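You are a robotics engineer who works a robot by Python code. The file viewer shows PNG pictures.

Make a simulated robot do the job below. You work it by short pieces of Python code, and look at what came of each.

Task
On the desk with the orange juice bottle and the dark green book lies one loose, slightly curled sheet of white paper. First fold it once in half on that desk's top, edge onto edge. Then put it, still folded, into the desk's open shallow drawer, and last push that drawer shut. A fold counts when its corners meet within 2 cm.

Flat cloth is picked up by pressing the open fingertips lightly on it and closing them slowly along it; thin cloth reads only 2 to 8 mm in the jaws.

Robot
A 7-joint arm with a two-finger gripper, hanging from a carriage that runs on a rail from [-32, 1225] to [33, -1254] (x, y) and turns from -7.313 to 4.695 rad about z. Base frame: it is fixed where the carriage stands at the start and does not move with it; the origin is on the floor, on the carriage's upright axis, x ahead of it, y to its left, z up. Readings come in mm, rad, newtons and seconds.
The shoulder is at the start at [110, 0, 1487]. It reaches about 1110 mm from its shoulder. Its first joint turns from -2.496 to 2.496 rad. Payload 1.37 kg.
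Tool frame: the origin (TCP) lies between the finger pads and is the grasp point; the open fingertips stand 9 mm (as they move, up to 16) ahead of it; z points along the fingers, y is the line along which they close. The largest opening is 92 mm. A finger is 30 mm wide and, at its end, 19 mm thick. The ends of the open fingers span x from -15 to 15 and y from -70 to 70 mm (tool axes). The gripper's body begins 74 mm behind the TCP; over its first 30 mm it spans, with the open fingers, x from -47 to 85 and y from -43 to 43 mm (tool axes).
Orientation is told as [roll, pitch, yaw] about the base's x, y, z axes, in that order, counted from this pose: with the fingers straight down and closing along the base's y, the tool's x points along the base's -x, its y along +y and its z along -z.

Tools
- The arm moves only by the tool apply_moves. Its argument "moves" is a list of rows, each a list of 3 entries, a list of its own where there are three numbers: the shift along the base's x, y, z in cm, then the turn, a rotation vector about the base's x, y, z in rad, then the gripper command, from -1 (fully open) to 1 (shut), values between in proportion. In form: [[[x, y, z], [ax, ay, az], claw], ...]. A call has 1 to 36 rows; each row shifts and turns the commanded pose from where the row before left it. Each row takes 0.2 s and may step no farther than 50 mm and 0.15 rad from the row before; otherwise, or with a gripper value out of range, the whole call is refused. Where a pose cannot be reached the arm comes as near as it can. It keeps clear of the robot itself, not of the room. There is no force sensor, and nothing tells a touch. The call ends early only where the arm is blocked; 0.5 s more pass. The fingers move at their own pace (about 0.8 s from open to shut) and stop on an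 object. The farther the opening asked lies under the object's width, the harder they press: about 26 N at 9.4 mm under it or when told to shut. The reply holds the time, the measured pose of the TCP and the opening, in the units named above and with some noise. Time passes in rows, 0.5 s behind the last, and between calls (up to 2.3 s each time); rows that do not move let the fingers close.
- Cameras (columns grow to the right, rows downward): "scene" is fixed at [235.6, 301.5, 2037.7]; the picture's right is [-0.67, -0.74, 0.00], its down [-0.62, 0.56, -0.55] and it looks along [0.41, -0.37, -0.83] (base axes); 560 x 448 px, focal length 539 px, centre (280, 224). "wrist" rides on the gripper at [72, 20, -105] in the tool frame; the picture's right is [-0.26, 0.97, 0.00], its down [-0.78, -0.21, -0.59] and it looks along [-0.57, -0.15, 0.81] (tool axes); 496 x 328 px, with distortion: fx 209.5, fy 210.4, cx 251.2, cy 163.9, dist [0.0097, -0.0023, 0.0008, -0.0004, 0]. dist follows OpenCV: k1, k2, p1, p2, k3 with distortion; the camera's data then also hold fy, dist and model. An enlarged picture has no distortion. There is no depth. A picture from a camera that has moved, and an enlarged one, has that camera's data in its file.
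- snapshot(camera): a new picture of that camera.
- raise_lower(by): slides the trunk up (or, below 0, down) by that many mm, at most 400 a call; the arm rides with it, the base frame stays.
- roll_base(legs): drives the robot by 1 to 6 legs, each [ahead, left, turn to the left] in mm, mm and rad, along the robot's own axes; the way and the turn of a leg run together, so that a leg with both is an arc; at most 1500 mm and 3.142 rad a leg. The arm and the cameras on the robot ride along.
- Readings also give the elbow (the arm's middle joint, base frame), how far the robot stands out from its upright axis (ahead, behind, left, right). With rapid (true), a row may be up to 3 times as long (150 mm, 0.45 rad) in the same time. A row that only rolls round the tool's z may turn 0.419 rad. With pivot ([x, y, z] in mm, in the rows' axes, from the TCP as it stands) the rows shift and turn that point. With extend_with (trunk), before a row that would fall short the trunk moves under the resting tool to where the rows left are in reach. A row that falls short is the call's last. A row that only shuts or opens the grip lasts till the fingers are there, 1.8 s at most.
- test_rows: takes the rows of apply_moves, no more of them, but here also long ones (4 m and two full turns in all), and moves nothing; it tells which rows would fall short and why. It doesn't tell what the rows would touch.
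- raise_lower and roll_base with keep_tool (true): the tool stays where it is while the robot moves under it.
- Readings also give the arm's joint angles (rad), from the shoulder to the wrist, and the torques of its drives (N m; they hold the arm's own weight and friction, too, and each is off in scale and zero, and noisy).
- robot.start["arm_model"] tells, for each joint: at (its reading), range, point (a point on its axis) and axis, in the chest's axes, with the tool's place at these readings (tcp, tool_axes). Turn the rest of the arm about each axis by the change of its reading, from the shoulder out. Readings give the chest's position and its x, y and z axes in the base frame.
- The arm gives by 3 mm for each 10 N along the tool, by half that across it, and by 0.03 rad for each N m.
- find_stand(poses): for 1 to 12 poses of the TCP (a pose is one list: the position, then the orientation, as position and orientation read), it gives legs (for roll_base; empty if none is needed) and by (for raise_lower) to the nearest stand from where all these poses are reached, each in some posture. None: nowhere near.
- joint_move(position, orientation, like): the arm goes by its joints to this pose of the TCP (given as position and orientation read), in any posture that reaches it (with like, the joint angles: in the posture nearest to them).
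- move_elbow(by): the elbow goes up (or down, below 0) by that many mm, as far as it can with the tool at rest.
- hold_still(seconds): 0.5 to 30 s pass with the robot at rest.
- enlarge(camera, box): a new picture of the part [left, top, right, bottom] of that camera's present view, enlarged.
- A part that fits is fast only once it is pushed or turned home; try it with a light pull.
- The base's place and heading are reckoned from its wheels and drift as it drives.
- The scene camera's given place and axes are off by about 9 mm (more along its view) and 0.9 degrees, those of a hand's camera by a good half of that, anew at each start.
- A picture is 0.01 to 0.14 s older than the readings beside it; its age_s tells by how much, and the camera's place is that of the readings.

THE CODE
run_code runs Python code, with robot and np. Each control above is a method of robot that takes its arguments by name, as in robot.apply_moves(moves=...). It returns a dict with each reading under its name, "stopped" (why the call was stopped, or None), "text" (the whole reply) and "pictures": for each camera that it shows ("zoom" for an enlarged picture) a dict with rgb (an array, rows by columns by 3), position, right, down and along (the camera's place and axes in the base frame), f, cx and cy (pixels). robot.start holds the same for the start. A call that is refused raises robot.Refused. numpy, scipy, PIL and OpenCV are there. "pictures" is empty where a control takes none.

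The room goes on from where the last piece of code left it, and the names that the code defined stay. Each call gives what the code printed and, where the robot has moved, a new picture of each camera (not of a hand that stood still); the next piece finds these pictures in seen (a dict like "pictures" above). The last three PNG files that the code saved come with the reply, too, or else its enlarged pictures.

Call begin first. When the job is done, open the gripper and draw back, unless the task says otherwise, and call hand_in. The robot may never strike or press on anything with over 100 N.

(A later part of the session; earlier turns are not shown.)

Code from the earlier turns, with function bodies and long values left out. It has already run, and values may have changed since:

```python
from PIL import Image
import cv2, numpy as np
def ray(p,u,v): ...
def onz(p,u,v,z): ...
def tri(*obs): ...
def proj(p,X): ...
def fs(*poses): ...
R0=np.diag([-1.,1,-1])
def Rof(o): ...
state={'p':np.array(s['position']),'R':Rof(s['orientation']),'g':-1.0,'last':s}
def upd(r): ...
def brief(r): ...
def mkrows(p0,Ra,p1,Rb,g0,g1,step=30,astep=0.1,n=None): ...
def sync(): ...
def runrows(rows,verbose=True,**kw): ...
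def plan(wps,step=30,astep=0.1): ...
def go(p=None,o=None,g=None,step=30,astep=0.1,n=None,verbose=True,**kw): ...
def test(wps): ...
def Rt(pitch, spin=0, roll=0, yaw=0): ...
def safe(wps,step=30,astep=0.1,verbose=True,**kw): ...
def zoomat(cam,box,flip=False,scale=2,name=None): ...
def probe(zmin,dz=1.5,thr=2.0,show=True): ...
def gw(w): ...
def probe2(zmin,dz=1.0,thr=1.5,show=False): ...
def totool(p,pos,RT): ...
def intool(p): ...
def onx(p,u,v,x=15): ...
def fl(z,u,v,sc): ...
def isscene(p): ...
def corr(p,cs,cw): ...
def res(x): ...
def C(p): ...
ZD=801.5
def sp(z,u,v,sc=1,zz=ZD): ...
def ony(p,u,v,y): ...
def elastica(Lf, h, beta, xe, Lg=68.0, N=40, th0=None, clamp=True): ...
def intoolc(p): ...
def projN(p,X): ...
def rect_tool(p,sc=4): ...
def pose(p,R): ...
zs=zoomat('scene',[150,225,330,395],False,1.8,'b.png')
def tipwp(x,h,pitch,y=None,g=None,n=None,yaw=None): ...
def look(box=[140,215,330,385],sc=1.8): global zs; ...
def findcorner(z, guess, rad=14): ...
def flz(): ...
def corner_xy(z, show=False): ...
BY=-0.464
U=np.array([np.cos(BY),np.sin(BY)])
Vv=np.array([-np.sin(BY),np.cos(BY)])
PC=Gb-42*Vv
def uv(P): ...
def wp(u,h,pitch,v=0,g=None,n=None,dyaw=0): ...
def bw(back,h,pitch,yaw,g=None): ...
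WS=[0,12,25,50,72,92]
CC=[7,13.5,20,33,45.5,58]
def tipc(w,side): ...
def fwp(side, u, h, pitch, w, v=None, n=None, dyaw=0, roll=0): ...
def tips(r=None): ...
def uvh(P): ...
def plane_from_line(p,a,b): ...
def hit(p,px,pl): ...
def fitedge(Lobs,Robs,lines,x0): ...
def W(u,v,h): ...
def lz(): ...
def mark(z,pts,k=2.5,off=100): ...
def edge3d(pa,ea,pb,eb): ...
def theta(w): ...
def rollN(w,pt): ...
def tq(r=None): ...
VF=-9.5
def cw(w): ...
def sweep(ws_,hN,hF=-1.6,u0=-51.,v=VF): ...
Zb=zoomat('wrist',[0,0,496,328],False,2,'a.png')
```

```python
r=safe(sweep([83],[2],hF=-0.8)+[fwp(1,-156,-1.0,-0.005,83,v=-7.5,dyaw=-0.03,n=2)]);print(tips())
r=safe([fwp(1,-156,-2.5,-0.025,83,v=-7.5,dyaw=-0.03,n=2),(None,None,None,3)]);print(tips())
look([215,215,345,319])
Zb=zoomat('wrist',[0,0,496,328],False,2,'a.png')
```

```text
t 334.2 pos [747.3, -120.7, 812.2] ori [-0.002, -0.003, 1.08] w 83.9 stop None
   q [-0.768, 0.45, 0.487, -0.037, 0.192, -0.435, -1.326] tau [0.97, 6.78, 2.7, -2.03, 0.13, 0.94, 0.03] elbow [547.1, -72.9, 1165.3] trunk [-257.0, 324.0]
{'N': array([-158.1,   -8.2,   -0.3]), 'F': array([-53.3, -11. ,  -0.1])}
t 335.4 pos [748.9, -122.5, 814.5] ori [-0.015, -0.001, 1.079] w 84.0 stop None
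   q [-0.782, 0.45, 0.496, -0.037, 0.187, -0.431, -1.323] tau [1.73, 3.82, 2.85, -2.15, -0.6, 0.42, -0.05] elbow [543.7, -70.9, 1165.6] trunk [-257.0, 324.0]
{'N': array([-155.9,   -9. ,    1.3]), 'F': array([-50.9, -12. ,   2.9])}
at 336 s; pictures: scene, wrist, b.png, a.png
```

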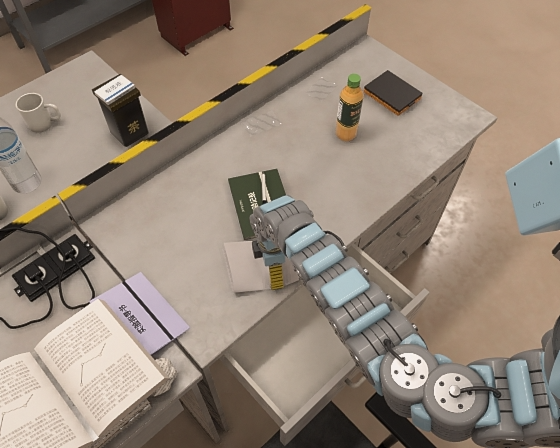

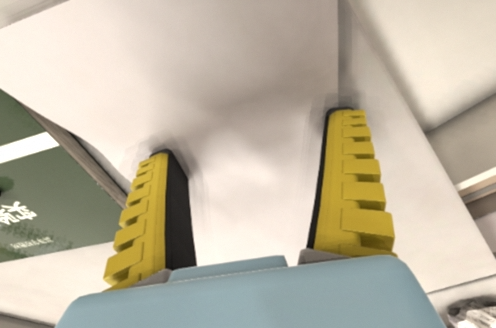

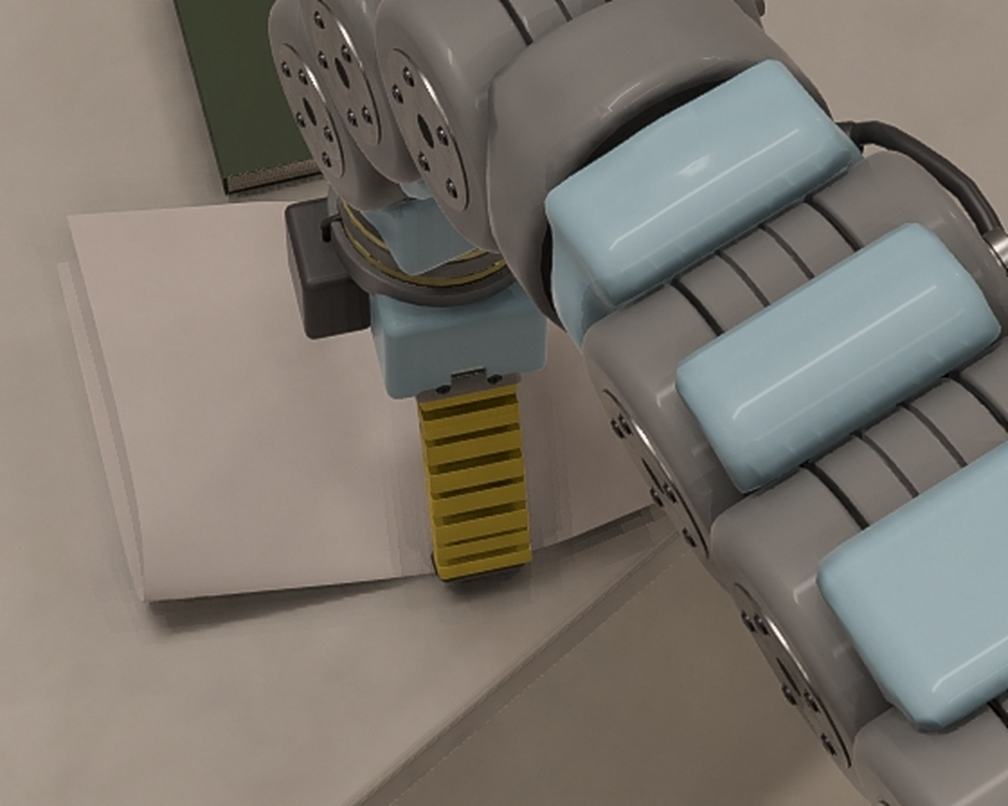

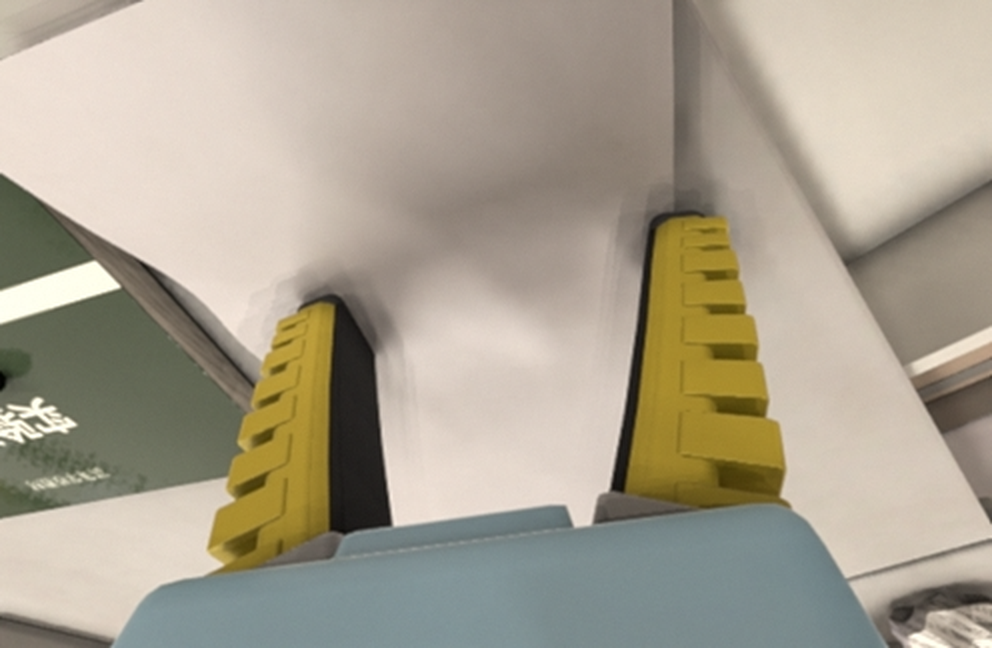

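```python
r=safe([fwp(1,-156,14,-0.1,83,v=-7.5,dyaw=-0.03)],step=4);print(tips())
look([205,205,345,317])
Zb=zoomat('wrist',[0,0,496,328],False,2,'a.png')
```

```text
t 337.5 pos [748.1, -124.0, 833.3] ori [-0.101, 0.0, 1.078] w 82.9 stop None
   q [-0.944, 0.492, 0.599, -0.068, 0.07, -0.389, -1.349] tau [0.83, 9.86, 1.11, 5.13, 0.03, 0.17, 0.05] elbow [529.8, -53.0, 1187.2] trunk [-257.0, 324.0]
{'N': array([-154.5,  -10.7,   15.5]), 'F': array([-51.5, -13.7,  26. ])}
at 338 s; pictures: scene, wrist, b.png, a.png
```

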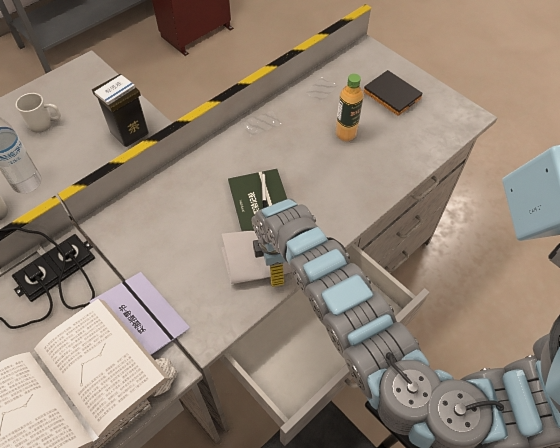

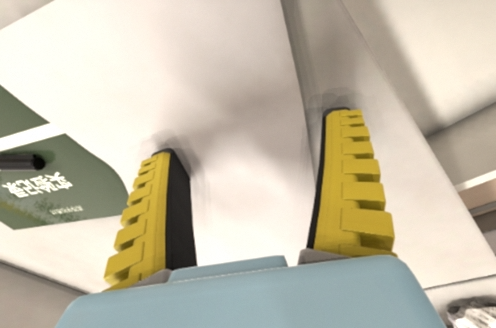

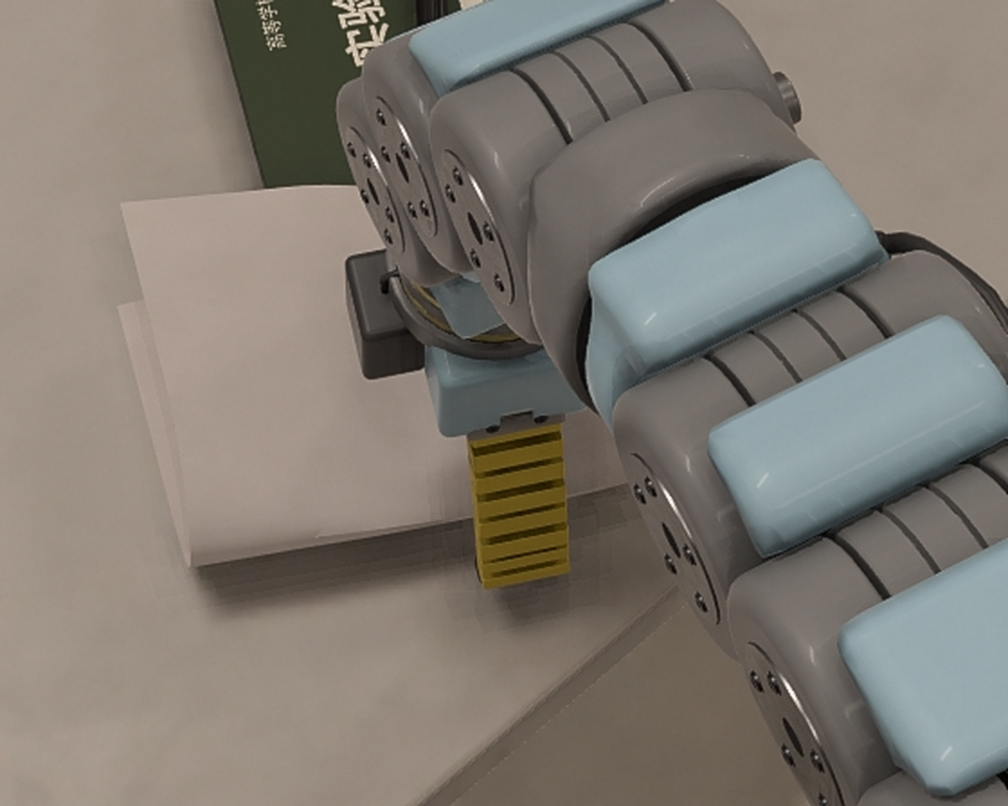

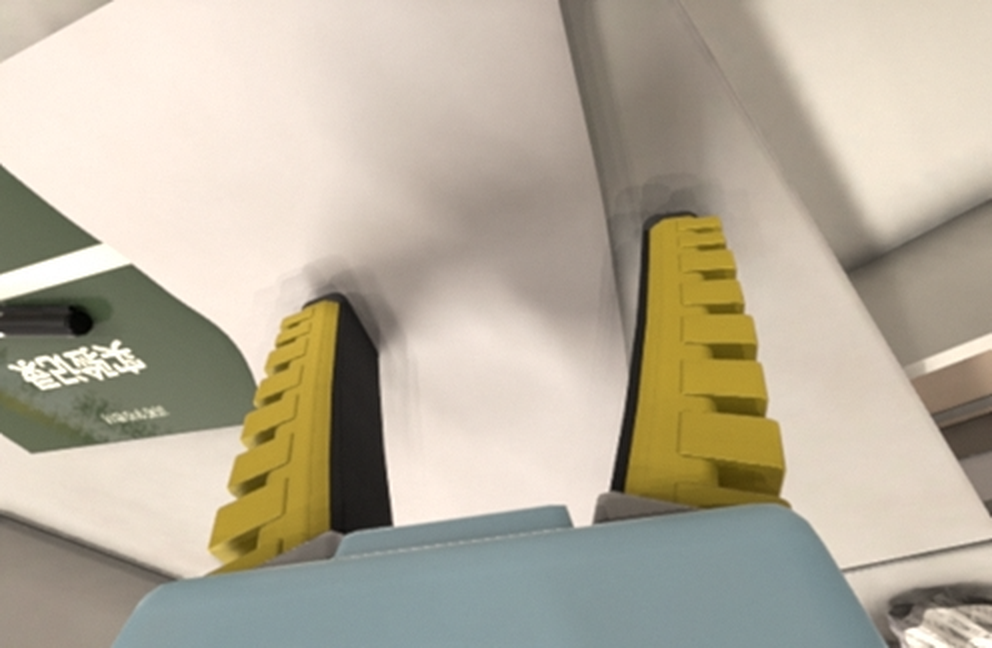

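```python
print('lower FL',uvh(sp(zs,117,306,1.8,ZD)),'flap L',[uvh(sp(zs,121,203,1.8,ZD+h)) for h in (25,40,55)])
for c in ((194,567),(330,540),(470,519),(620,486)): print([uvh(sp(zs,*c,1.8,ZD+h)) for h in (8,20)])
for c in ((560,2),(590,140),(610,240),(632,360)): print('w',[uvh(sp(Zb,*c,2,ZD+h)) for h in (8,20)])
for c in ((2,165),(130,262),(215,320),(255,390)): print('edge',[uvh(sp(Zb,*c,2,ZD+h)) for h in (20,30,40)])
```

```text
lower FL [ -7.8 106.6  -0. ] flap L [array([20.3, 97.2, 25. ]), array([10.7, 97.7, 40. ]), array([ 1.2, 98.3, 55. ])]
[array([-125. ,  101.7,    8. ]), array([-131.1,  102.1,   20. ])]
[array([-126.8,   52.6,    8. ]), array([-132.9,   53.5,   20. ])]
[array([-131.4,    2.3,    8. ]), array([-137.5,    3.7,   20. ])]
[array([-132.2,  -53. ,    8. ]), array([-138.3,  -51.1,   20. ])]
w [array([-138.2,  -79.1,    8. ]), array([-138. ,  -79.2,   20. ])]
w [array([-139.9,  -46.9,    8. ]), array([-139.6,  -50.1,   20. ])]
w [array([-141. ,  -15.3,    8. ]), array([-140.6,  -21.5,   20. ])]
w [array([-142.2,   37.8,    8. ]), array([-141.6,   26.5,   20. ])]
edge [array([ 29.3, -89.2,  20. ]), array([ 14.6, -88.4,  30. ]), array([ -0.1, -87.5,  40. ])]
edge [array([ 16.6, -52.1,  20. ]), array([  3.1, -54.6,  30. ]), array([-10.5, -57.1,  40. ])]
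edge [array([  3.8, -23.8,  20. ]), array([ -8.7, -28.8,  30. ]), array([-21.1, -33.8,  40. ])]
edge [array([13.2, 12.5, 20. ]), array([-0.1,  4.3, 30. ]), array([-13.3,  -3.8,  40. ])]
at 338 s; pictures: none, as the robot has not moved
```

```python
def cwp(side,xs,u,v,h,w,dyaw,pitch,roll,n=None):
    R=Rt(pitch,np.pi/2,yaw=BY+dyaw,roll=roll);q=PC+u*U+v*Vv
    off=R.as_matrix()@R0@(tipc(w,side)+[xs,0,0])
    return (np.array([q[0],q[1],ZD+h+6])-off,R,gw(w),n)
r=upd(robot.move_elbow(by=-100));sync();state['g']=gw(83)
print(tips())
ws=[cwp(-1,0,-52,-12,25,87,-0.03,0.05,0,3),cwp(-1,0,-53,-12,22,92,-0.03,0.18,0,3),cwp(-1,0,-55,-11,8,92,-0.03,0.18,0,5)]
r=safe(ws);print(tips())
look([205,205,345,317])
Zb=zoomat('wrist',[0,0,496,328],False,2,'a.png')
```

```text
{'N': array([-154.4,  -10.9,   15.4]), 'F': array([-51.3, -14.1,  25.9])}
t 343.4 pos [741.2, -115.7, 827.6] ori [0.179, -0.003, 1.075] w 91.6 stop None
   q [-0.531, 0.429, 0.36, 0.033, 0.241, -0.553, -1.257] tau [0.83, 13.83, 2.82, 4.89, 0.21, -0.08, -0.02] elbow [567.0, -104.0, 1151.7] trunk [-251.0, 330.0]
{'N': array([-170.3,   -6.1,   26.9]), 'F': array([-57.7,  -9.6,   6.5])}
at 344 s; pictures: scene, wrist, b.png, a.png
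```

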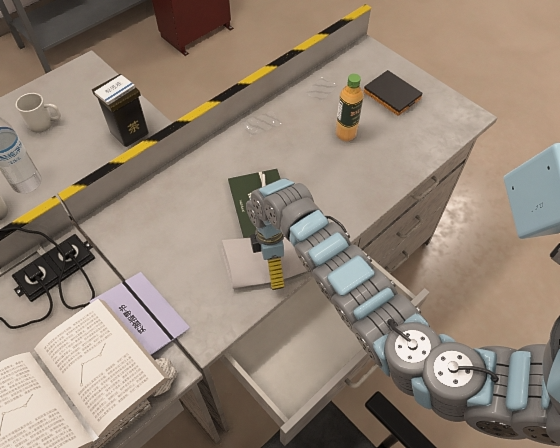

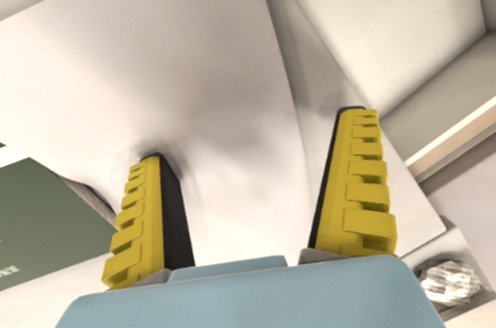

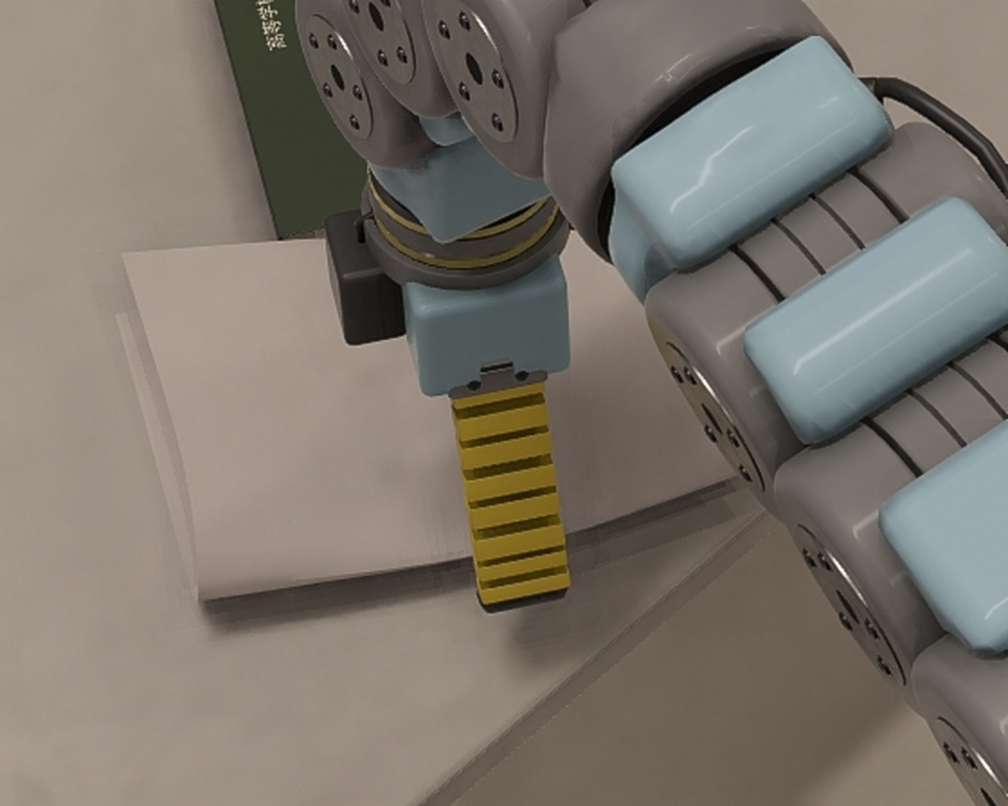

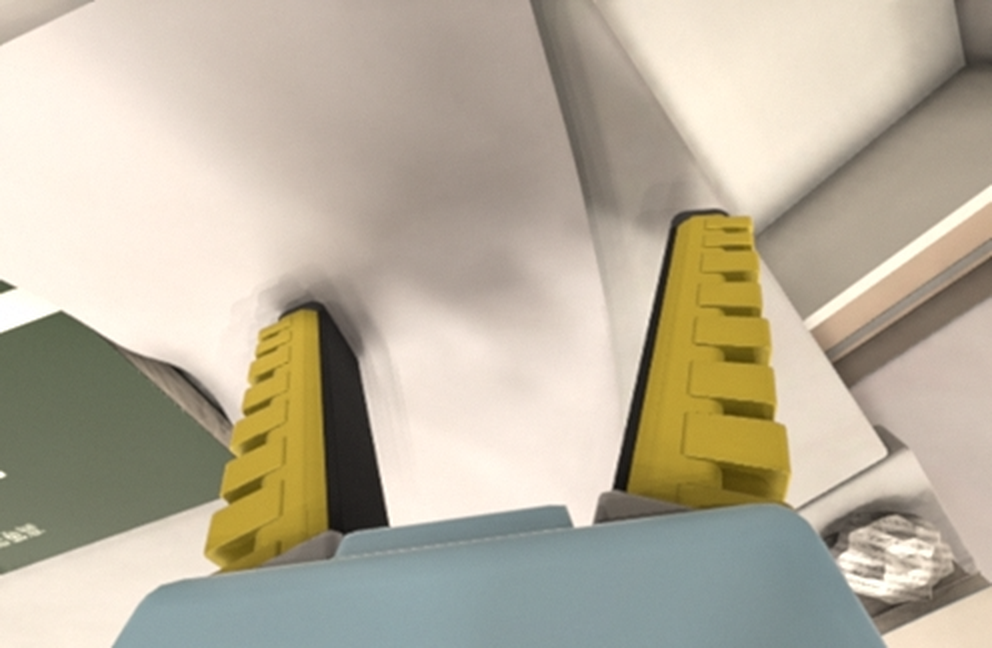

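```python
def cpos(side,xs,r=None):
    r=r or state['last'];M=Rof(r['orientation']).as_matrix()@R0
    P=np.array(r['position'])+M@(tipc(max(r['width']-0.8,0),side)+[xs,0,0]);return np.r_[uv(P),P[2]-6-ZD]
print(cpos(-1,-13))
r=safe([cwp(-1,-13,-56,2,5,92,-0.03,0.2,-0.25,5)]);print(cpos(-1,-13),tips())
f0=robot.enlarge(camera='scene',box=[208,228,301,302])['pictures']['zoom']
r=safe([cwp(-1,-13,-56,2,5,92,-0.23,0.2,-0.25,6)]);print(cpos(-1,-13),tips())
f1=robot.enlarge(camera='scene',box=[208,228,301,302])['pictures']['zoom']
Image.fromarray(np.hstack([mark(f,[W(0,112,0),W(-150,112,0)],2,90)[:,:400] for f in (f0,f1)])).resize((1600,896),Image.LANCZOS).save('a.png')
```

```text
[-57.3   3.4   6.6]
t 344.8 pos [740.5, -111.6, 827.9] ori [0.197, 0.209, 1.079] w 91.6 stop None
   q [-0.073, 0.456, 0.003, 0.019, -0.068, -0.574, -0.991] tau [0.67, 17.49, 0.36, 4.78, -0.21, -0.31, -0.02] elbow [599.6, -97.7, 1158.1] trunk [-251.0, 330.0]
[-60.1   3.6   3.5] {'N': array([-172.6,   -1.3,   28.1]), 'F': array([-60.5,  -9.1,   6.1])}
NOT RUN: would fall short: row 2, 4 (row 2: the arm can't take that pose from this posture; short by 3.0 mm and 0.035 rad; the last pose is in reach with the trunk moved by -50.0 mm; with extend_with the robot looks for a place from which the rows are in reach)
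[-60.1   3.6   3.5] {'N': array([-172.6,   -1.3,   28.1]), 'F': array([-60.5,  -9.1,   6.1])}
at 345 s; pictures: scene, wrist, a.png
```

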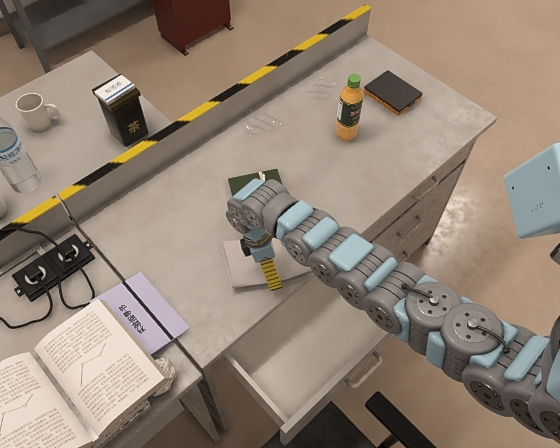

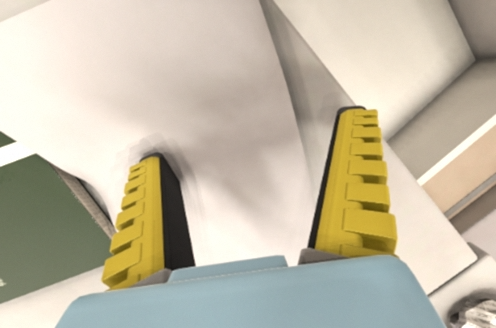

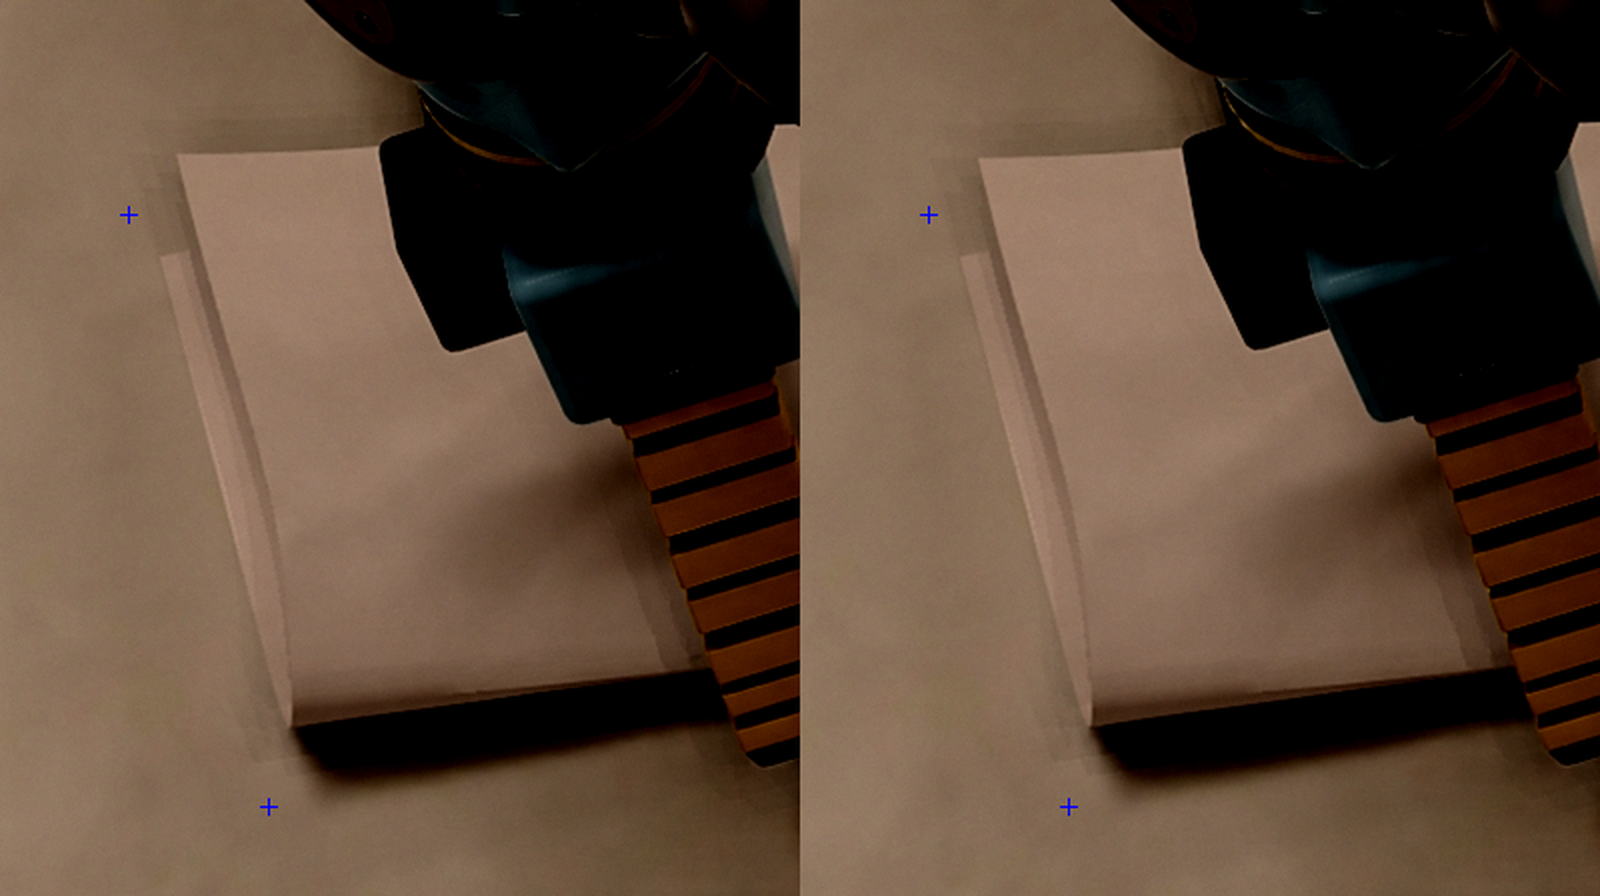

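```python
pk,Rk=state['p'].copy(),state['R']
r=upd(robot.raise_lower(by=-120,keep_tool=True));brief(r);sync();state['g']=-1
print(cpos(-1,-13))
r=safe([cwp(-1,-13,-57,3,5,92,-0.03,0.2,-0.25,2)],verbose=False)
f0=robot.enlarge(camera='scene',box=[208,228,301,302])['pictures']['zoom']
r=safe([cwp(-1,-13,-57,3,5,92,-0.23,0.2,-0.25,6)]);print(cpos(-1,-13),tips())
f1=robot.enlarge(camera='scene',box=[208,228,301,302])['pictures']['zoom']
Image.fromarray(np.hstack([mark(f,[W(0,112,0),W(-150,112,0)],2,90)[:,:400] for f in (f0,f1)])).resize((1600,896),Image.LANCZOS).save('a.png')
```

```text
t 347.8 pos [740.9, -111.7, 828.8] ori [0.199, 0.219, 1.08] w 91.2 stop None
   q [-0.038, 0.618, -0.023, -0.152, -0.058, -0.511, -0.965] tau [0.4, 16.94, 0.23, 3.98, -0.17, -0.12, -0.01] elbow [616.8, -97.2, 1190.9] trunk [-131.0, 450.0]
[-60.    3.6   4.1]
t 350.4 pos [746.3, -103.0, 831.0] ori [0.2, 0.245, 0.874] w 91.9 stop None
   q [-0.077, 0.585, 0.009, -0.091, -0.038, -0.567, -0.785] tau [0.05, 15.71, 0.3, 5.03, -0.06, -0.47, 0.08] elbow [620.4, -99.4, 1166.7] trunk [-131.0, 450.0]
[-58.3   1.7   6.1] {'N': array([-169.5,   20.8,   31.4]), 'F': array([-61.2, -10.5,   9.2])}
at 351 s; pictures: scene, wrist, a.png
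```

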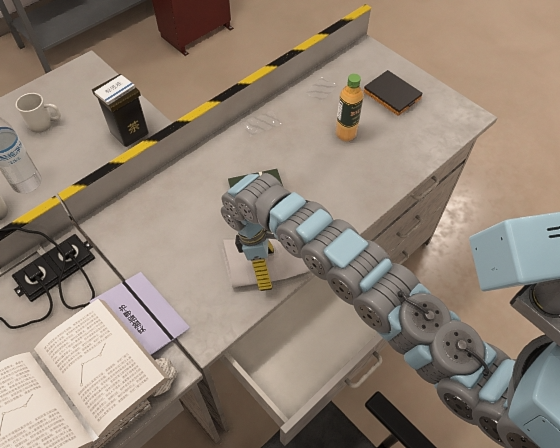

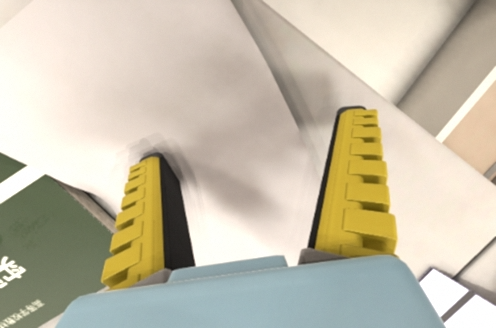

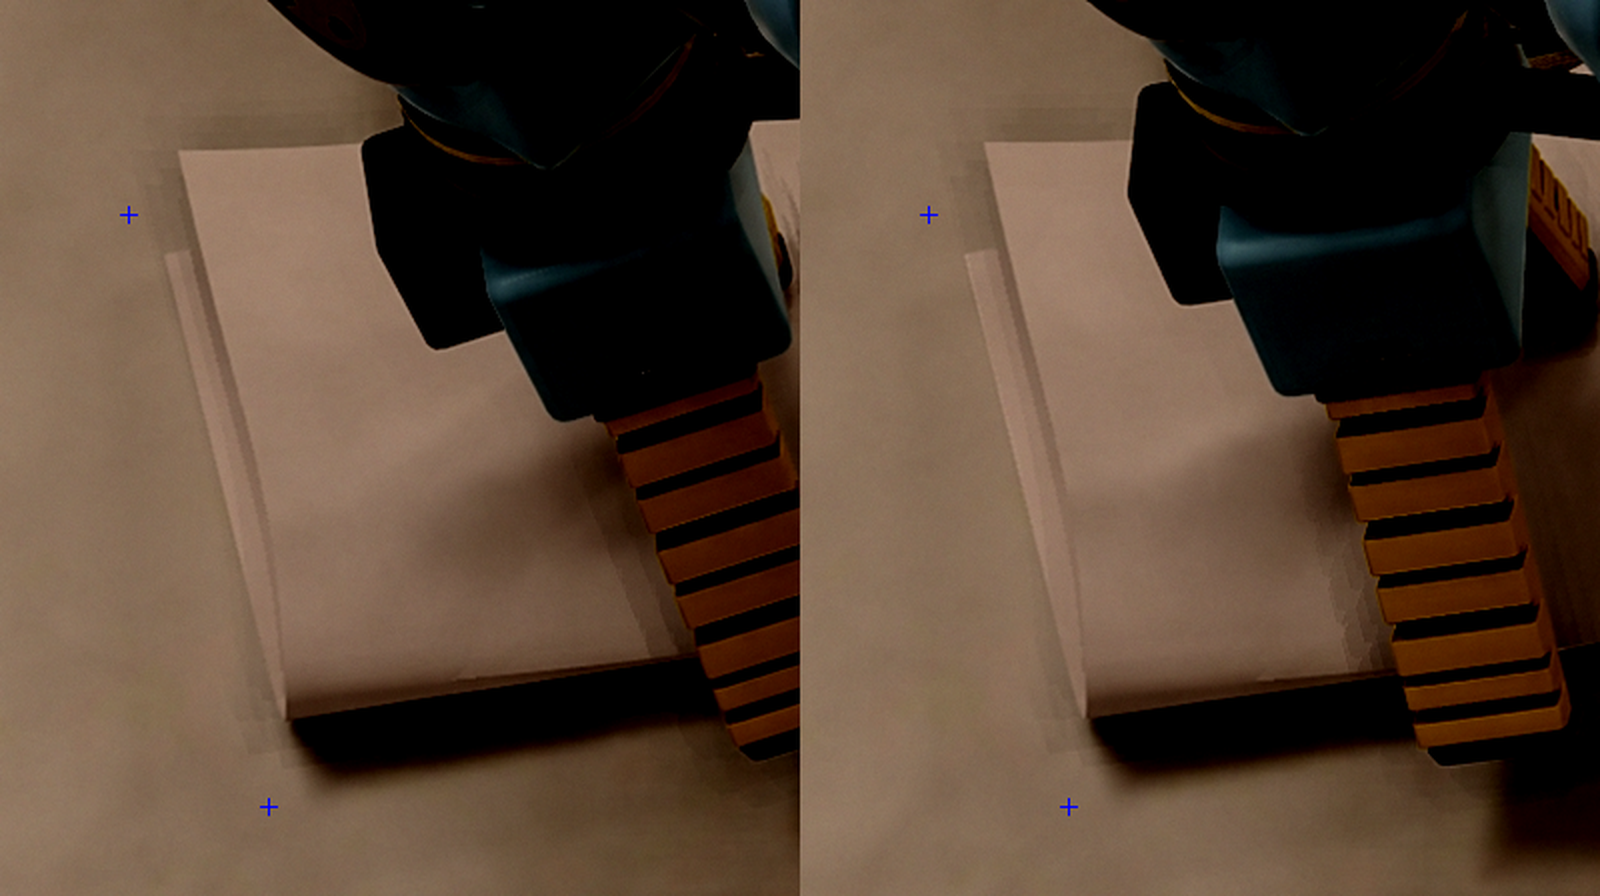

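```python
def cmdpos(side,xs):
    M=state['R'].as_matrix()@R0;w=46*(1-state['g'])
    P=state['p']+M@(tipc(w,side)+[xs,0,0]);return np.r_[uv(P),P[2]-6-ZD]
def wof(c2): return float(np.interp(c2/2,CC,WS))
def pw(xs,pv,hF,hN,w,psi,roll,n):
    pt=np.arcsin((hN-hF)/(2*cw(w)))
    return cwp(-1,xs,pv[0],pv[1],hF,w,-psi,pt,roll,n)
def spot(xs,pv,psi,uT):
    c2=(pv[0]-uT+xs*np.sin(psi))/np.cos(psi);vT=pv[1]+c2*np.sin(psi)+xs*np.cos(psi)
    return c2,vT
piv=cmdpos(-1,13)[:2];print(piv,[ (psi,np.round(spot(13,piv,psi,-152),1)) for psi in (0.3,0.55,-0.25,-0.5,-0.7)])
# change to the right corner, raise N, swing
r=safe([pw(13,piv,7,30,92,0.23,0,3),pw(13,piv,5,38,92,0.23,0.2,3),pw(13,piv,5,38,92,0.32,0.2,3)]);print(tips())
c2,vT=spot(13,piv,0.32,-152);wT=wof(c2);print(c2,vT,wT)
r=safe([pw(13,piv,5,38,wT-9,0.32,0.2,1),(None,None,None,2),pw(13,piv,3,36,wT-9,0.32,0,3),pw(13,piv,-1,32,wT-9,0.32,0,2)]);print(tips())
look([205,205,345,317])
Zb=zoomat('wrist',[0,0,496,328],False,2,'a.png')
```

```text
[-62.7 -21.5] [(0.3, array([97.5, 19.7])), (0.55, array([112.7,  48.4])), (-0.25, array([ 88.8, -30.9])), (-0.5, array([ 94.6, -55.5])), (-0.7, array([105.7, -79.7]))]
t 353.2 pos [746.4, -106.8, 834.0] ori [0.291, -0.206, 0.784] w 91.9 stop None
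   q [-0.648, 0.607, 0.536, -0.082, 0.075, -0.52, -1.21] tau [0.19, 11.92, -3.05, 5.12, 0.74, -0.18, 0.03] elbow [562.1, -135.2, 1166.7] trunk [-131.0, 450.0]
{'N': array([-166.7,   17.6,   39.5]), 'F': array([-60.2, -10.9,   7.2])}
98.33832250123288 21.74567423824698 77.87065800098631
t 355.4 pos [764.4, -115.9, 830.5] ori [0.382, -0.008, 0.783] w 68.8 stop None
   q [-0.101, 0.541, 0.133, -0.019, 0.222, -0.618, -0.915] tau [0.27, 9.93, -0.36, 1.84, 0.79, 0.4, -0.02] elbow [614.2, -165.5, 1135.4] trunk [-131.0, 450.0]
{'N': array([-133.2,   15.9,   32.2]), 'F': array([-57.1,  -9.4,  -0. ])}
at 356 s; pictures: scene, wrist, b.png, a.png
```

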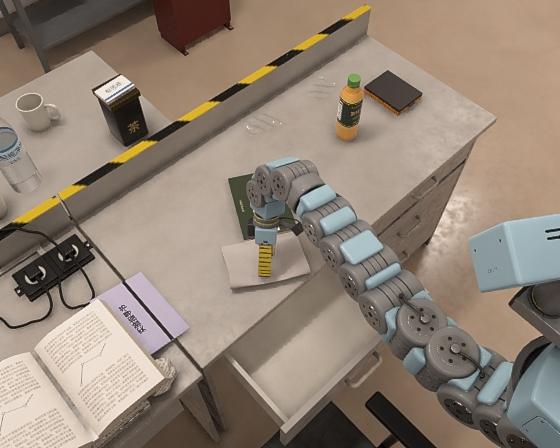

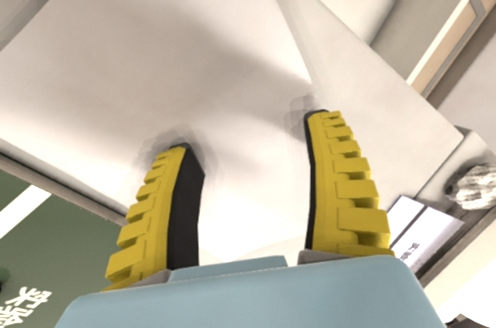

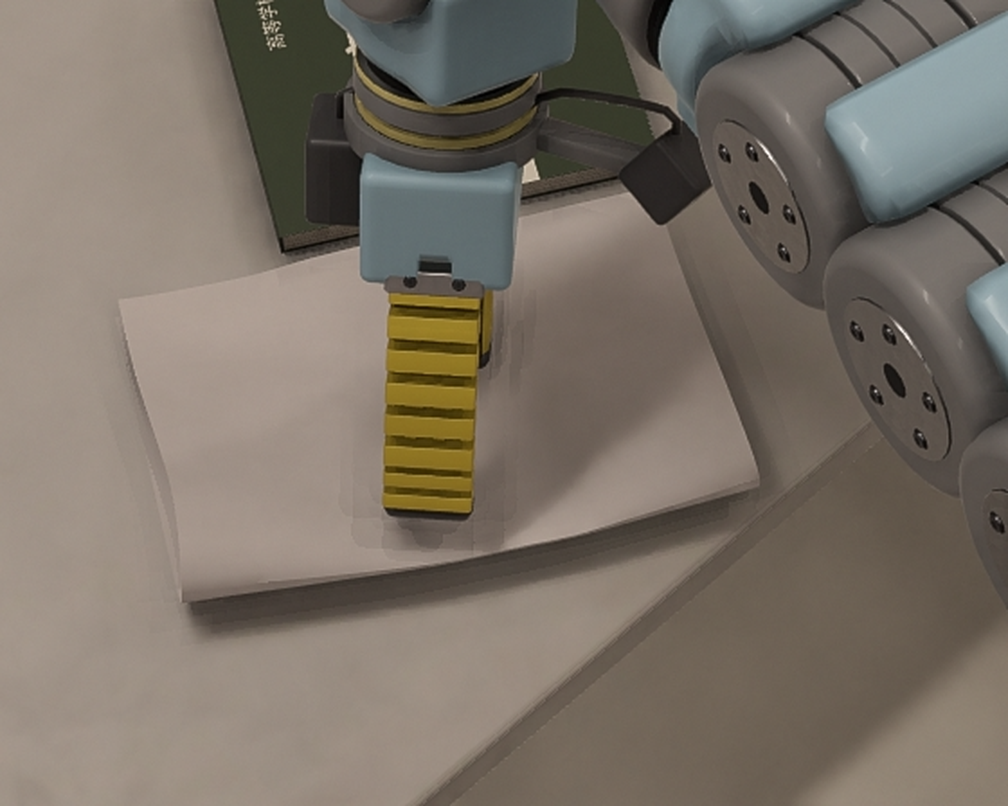

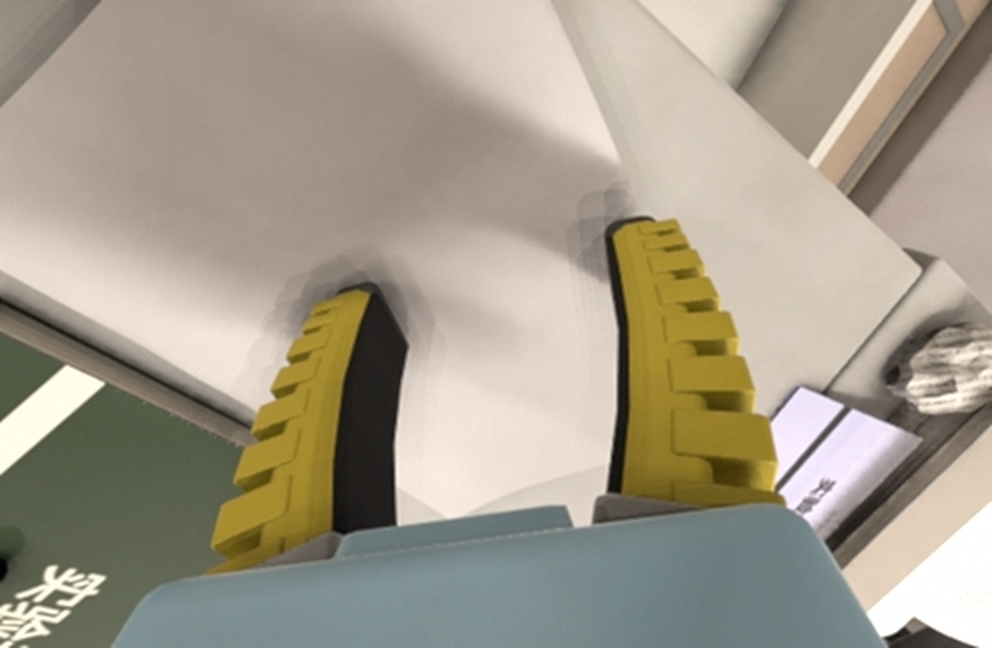

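```python
print('L',uvh(sp(zs,119,299,1.8,ZD+2)),'R edge',uvh(sp(zs,620,194,1.8,ZD+4)),'wrist edge',uvh(sp(Zb,2,272,2,ZD+3)),uvh(sp(Zb,245,428,2,ZD+1)))
for c in ((183,602),(300,586),(470,558),(600,527),(758,483)): print(uvh(sp(zs,*c,1.8,ZD+15)))
def press(xs,pv,psi,wT,w0,deep=-2.0):
    wm=(w0+wT)/2
    ws=[pw(xs,pv,-1,18,w0,psi,0,3),pw(xs,pv,-1,12,wm,psi,0,1),pw(xs,pv,-1,8,wm,psi,0,2),pw(xs,pv,-1,5,wT,psi,0,1),pw(xs,pv,-1,2,wT,psi,0,2),pw(xs,pv,-0.5,deep,wT,psi,0,2),(None,None,None,2)]
    return safe(ws)
r=press(13,piv,0.32,wT,wT-9);print(tips())
look([205,205,345,317])
Zb=zoomat('wrist',[0,0,496,328],False,2,'a.png')
```

```text
L [ -6.2 105.4   2. ] R edge [-10.3 -86.7   4. ] wrist edge [ -7.9 -80.1   3. ] [ 1.3 -6.3  1. ]
[-140.9  108.5   15. ]
[-145.3   67.4   15. ]
[-149.9    6.9   15. ]
[-149.8  -40.7   15. ]
[-147.1  -99.9   15. ]
t 358.2 pos [754.5, -106.7, 815.7] ori [-0.012, -0.005, 0.782] w 78.7 stop None
   q [-0.899, 0.595, 0.59, -0.061, -0.201, -0.466, -1.021] tau [1.34, 5.54, -1.9, -0.01, -0.14, -0.14, 0.0] elbow [544.5, -57.3, 1146.7] trunk [-131.0, 450.0]
{'N': array([-152.1,   21.8,    1.7]), 'F': array([-58.8,  -9.6,   2.9])}
at 359 s; pictures: scene, wrist, b.png, a.png
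```

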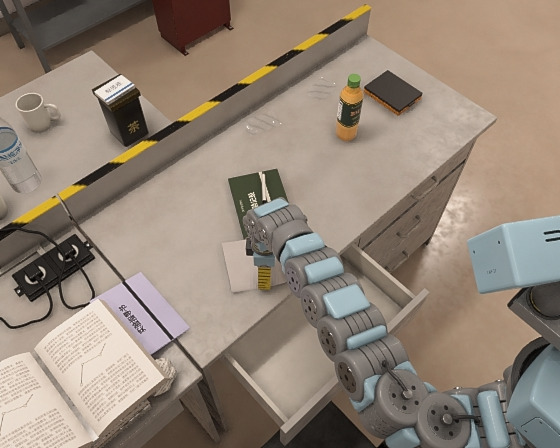

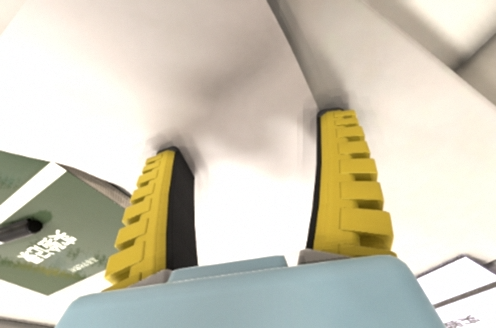

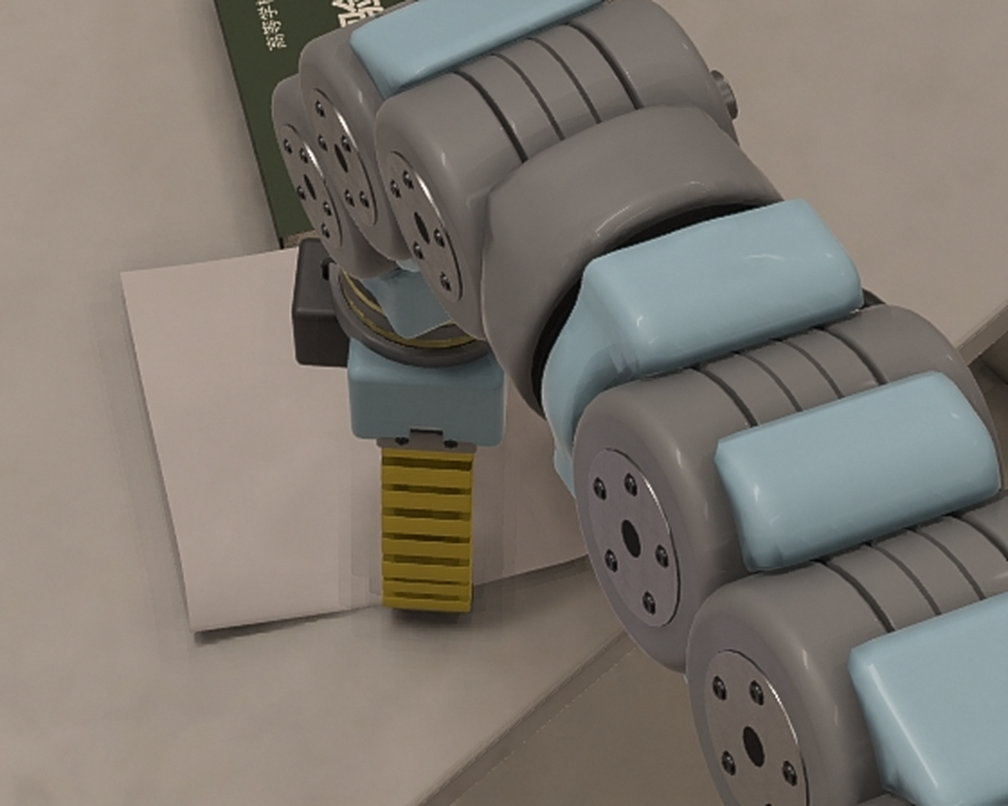

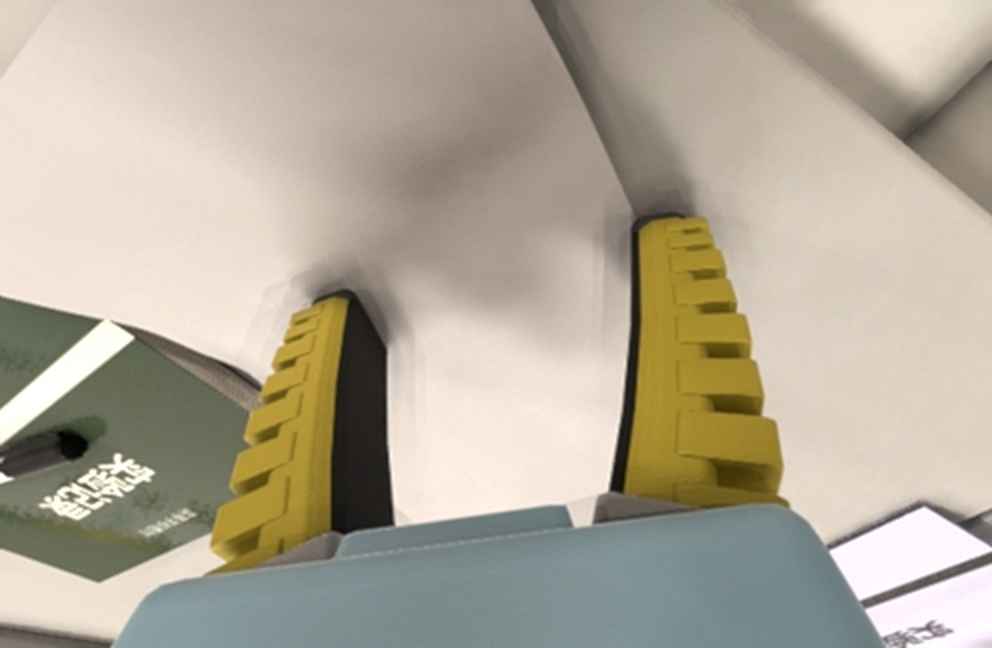

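```python
for c in ((195,631),(345,608),(480,585),(580,557)): print(uvh(sp(zs,*c,1.8,ZD+2)))
for c in ((532,2),(590,120),(635,212)): print('w',uvh(sp(Zb,*c,2,ZD+2)))
def hop(xs,pv,psi0,w0,psi1,uT,hN=34,roll=0.2):
    c2,vT=spot(xs,pv,psi1,uT);wT=min(wof(c2),92);w1=wT-8
    if abs(w1-w0)<3.2: w1=w0
    print('next spot v',round(vT),'w',round(wT,1))
    k=max(2,int(abs(psi1-psi0)/0.08)+1)
    ws=[pw(xs,pv,-1,3,w0,psi0,0,2),pw(xs,pv,-1,hN-6,w0,psi0,0,4),pw(xs,pv,5,hN,w0,psi0,roll,3),pw(xs,pv,5,hN,w0,psi1,roll,k),pw(xs,pv,5,hN,w1,psi1,roll,1),(None,None,None,2),pw(xs,pv,3,hN-2,w1,psi1,0,3),pw(xs,pv,-1,hN-6,w1,psi1,0,2)]
    return safe(ws),wT,w1
w_now=wT
r,wT2,w1=hop(13,piv,0.32,w_now,0.58,-147);print(tips())
look([205,205,345,317])
```

```text
[-146.6  106.3    2. ]
[-151.3   53.1    2. ]
[-154.7    4.7    2. ]
[-153.1  -32.6    2. ]
w [-153.2  -50.9    2. ]
w [-153.3  -22.9    2. ]
w [-153.3    5.7    2. ]
next spot v 49 w 86.6
t 363.2 pos [769.8, -104.4, 828.1] ori [0.298, -0.006, 0.524] w 78.2 stop None
   q [-0.431, 0.562, 0.347, -0.045, 0.143, -0.562, -0.771] tau [0.28, 10.75, -1.06, 1.88, 0.56, 0.19, -0.07] elbow [597.1, -130.4, 1147.8] trunk [-124.0, 457.0]
{'N': array([-133.4,   41.7,   29.2]), 'F': array([-55.3,  -9.6,   0.5])}
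at 363 s; pictures: scene, wrist, b.png
```

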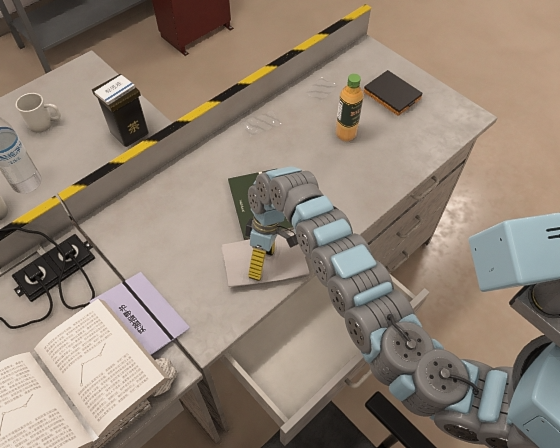

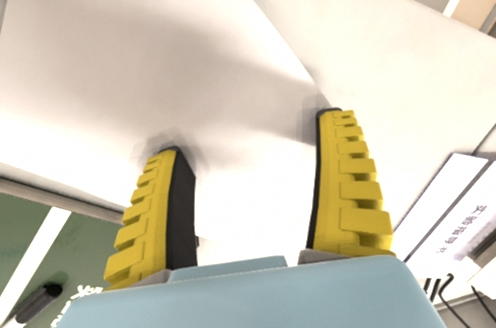

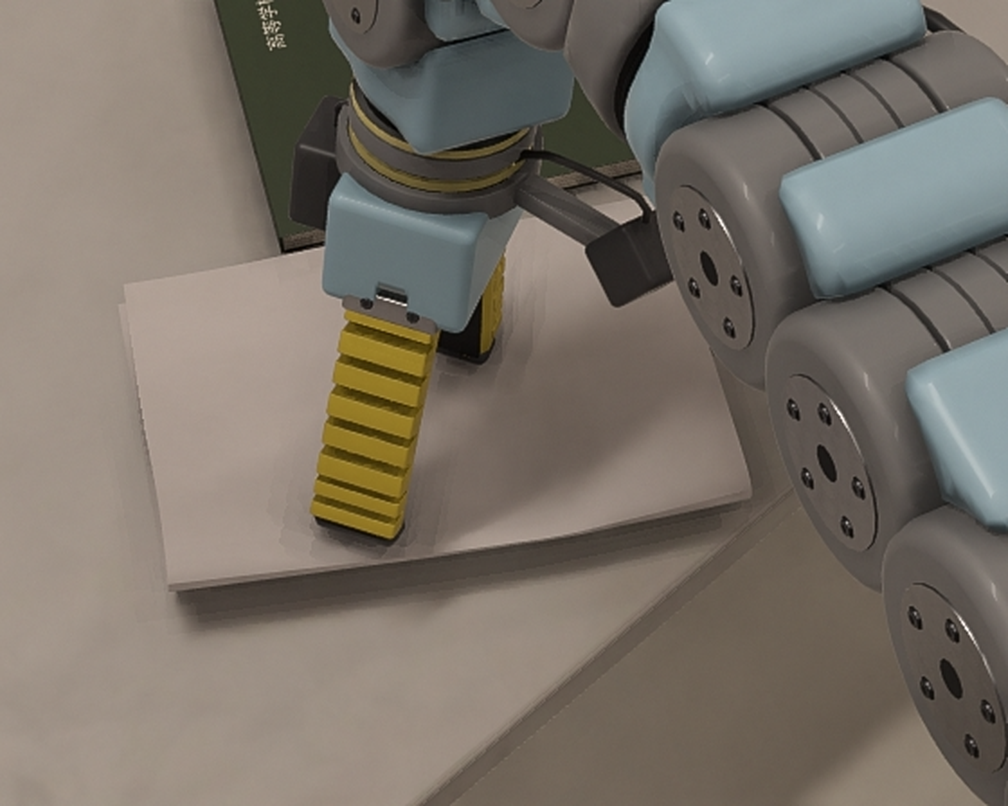

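```python
r=press(13,piv,0.58,wT2,w1);print(tips())
za=robot.enlarge(camera='scene',box=[205,205,345,317])['pictures']['zoom']
r,wT3,w1=hop(13,piv,0.58,wT2,-0.3,-148);print(tips())
if r:
    r=press(13,piv,-0.3,wT3,w1);print(tips())
Image.fromarray(za['rgb']).resize((1008,806),Image.LANCZOS).save('c.png')
look([205,205,345,317])
Zb=zoomat('wrist',[0,0,496,328],False,2,'a.png')
```

```text
t 366.4 pos [766.1, -96.2, 813.6] ori [-0.01, -0.007, 0.527] w 87.0 stop None
   q [-0.873, 0.515, 0.545, -0.01, 0.021, -0.503, -0.744] tau [0.73, 6.4, 0.48, -1.28, -0.07, -0.51, 0.04] elbow [547.0, -48.4, 1127.3] trunk [-130.0, 451.0]
{'N': array([-145.3,   50.5,    1.3]), 'F': array([-54.3,  -9.1,   2.3])}
next spot v -34 w 66.9
NOT RUN: would fall short: row 21, 27 (row 21: joint 6 at its end (1 is at the shoulder); short by 5.0 mm and 0.035 rad; no clear posture reaches the last pose from here; it does with the tool turned by [-0.052, -0.262, 0.0] rad about the base axes; with extend_with the robot looks for a place from which the rows are in reach)
{'N': array([-145.3,   50.5,    1.3]), 'F': array([-54.3,  -9.1,   2.3])}
at 367 s; pictures: scene, wrist, c.png, b.png, a.png
```

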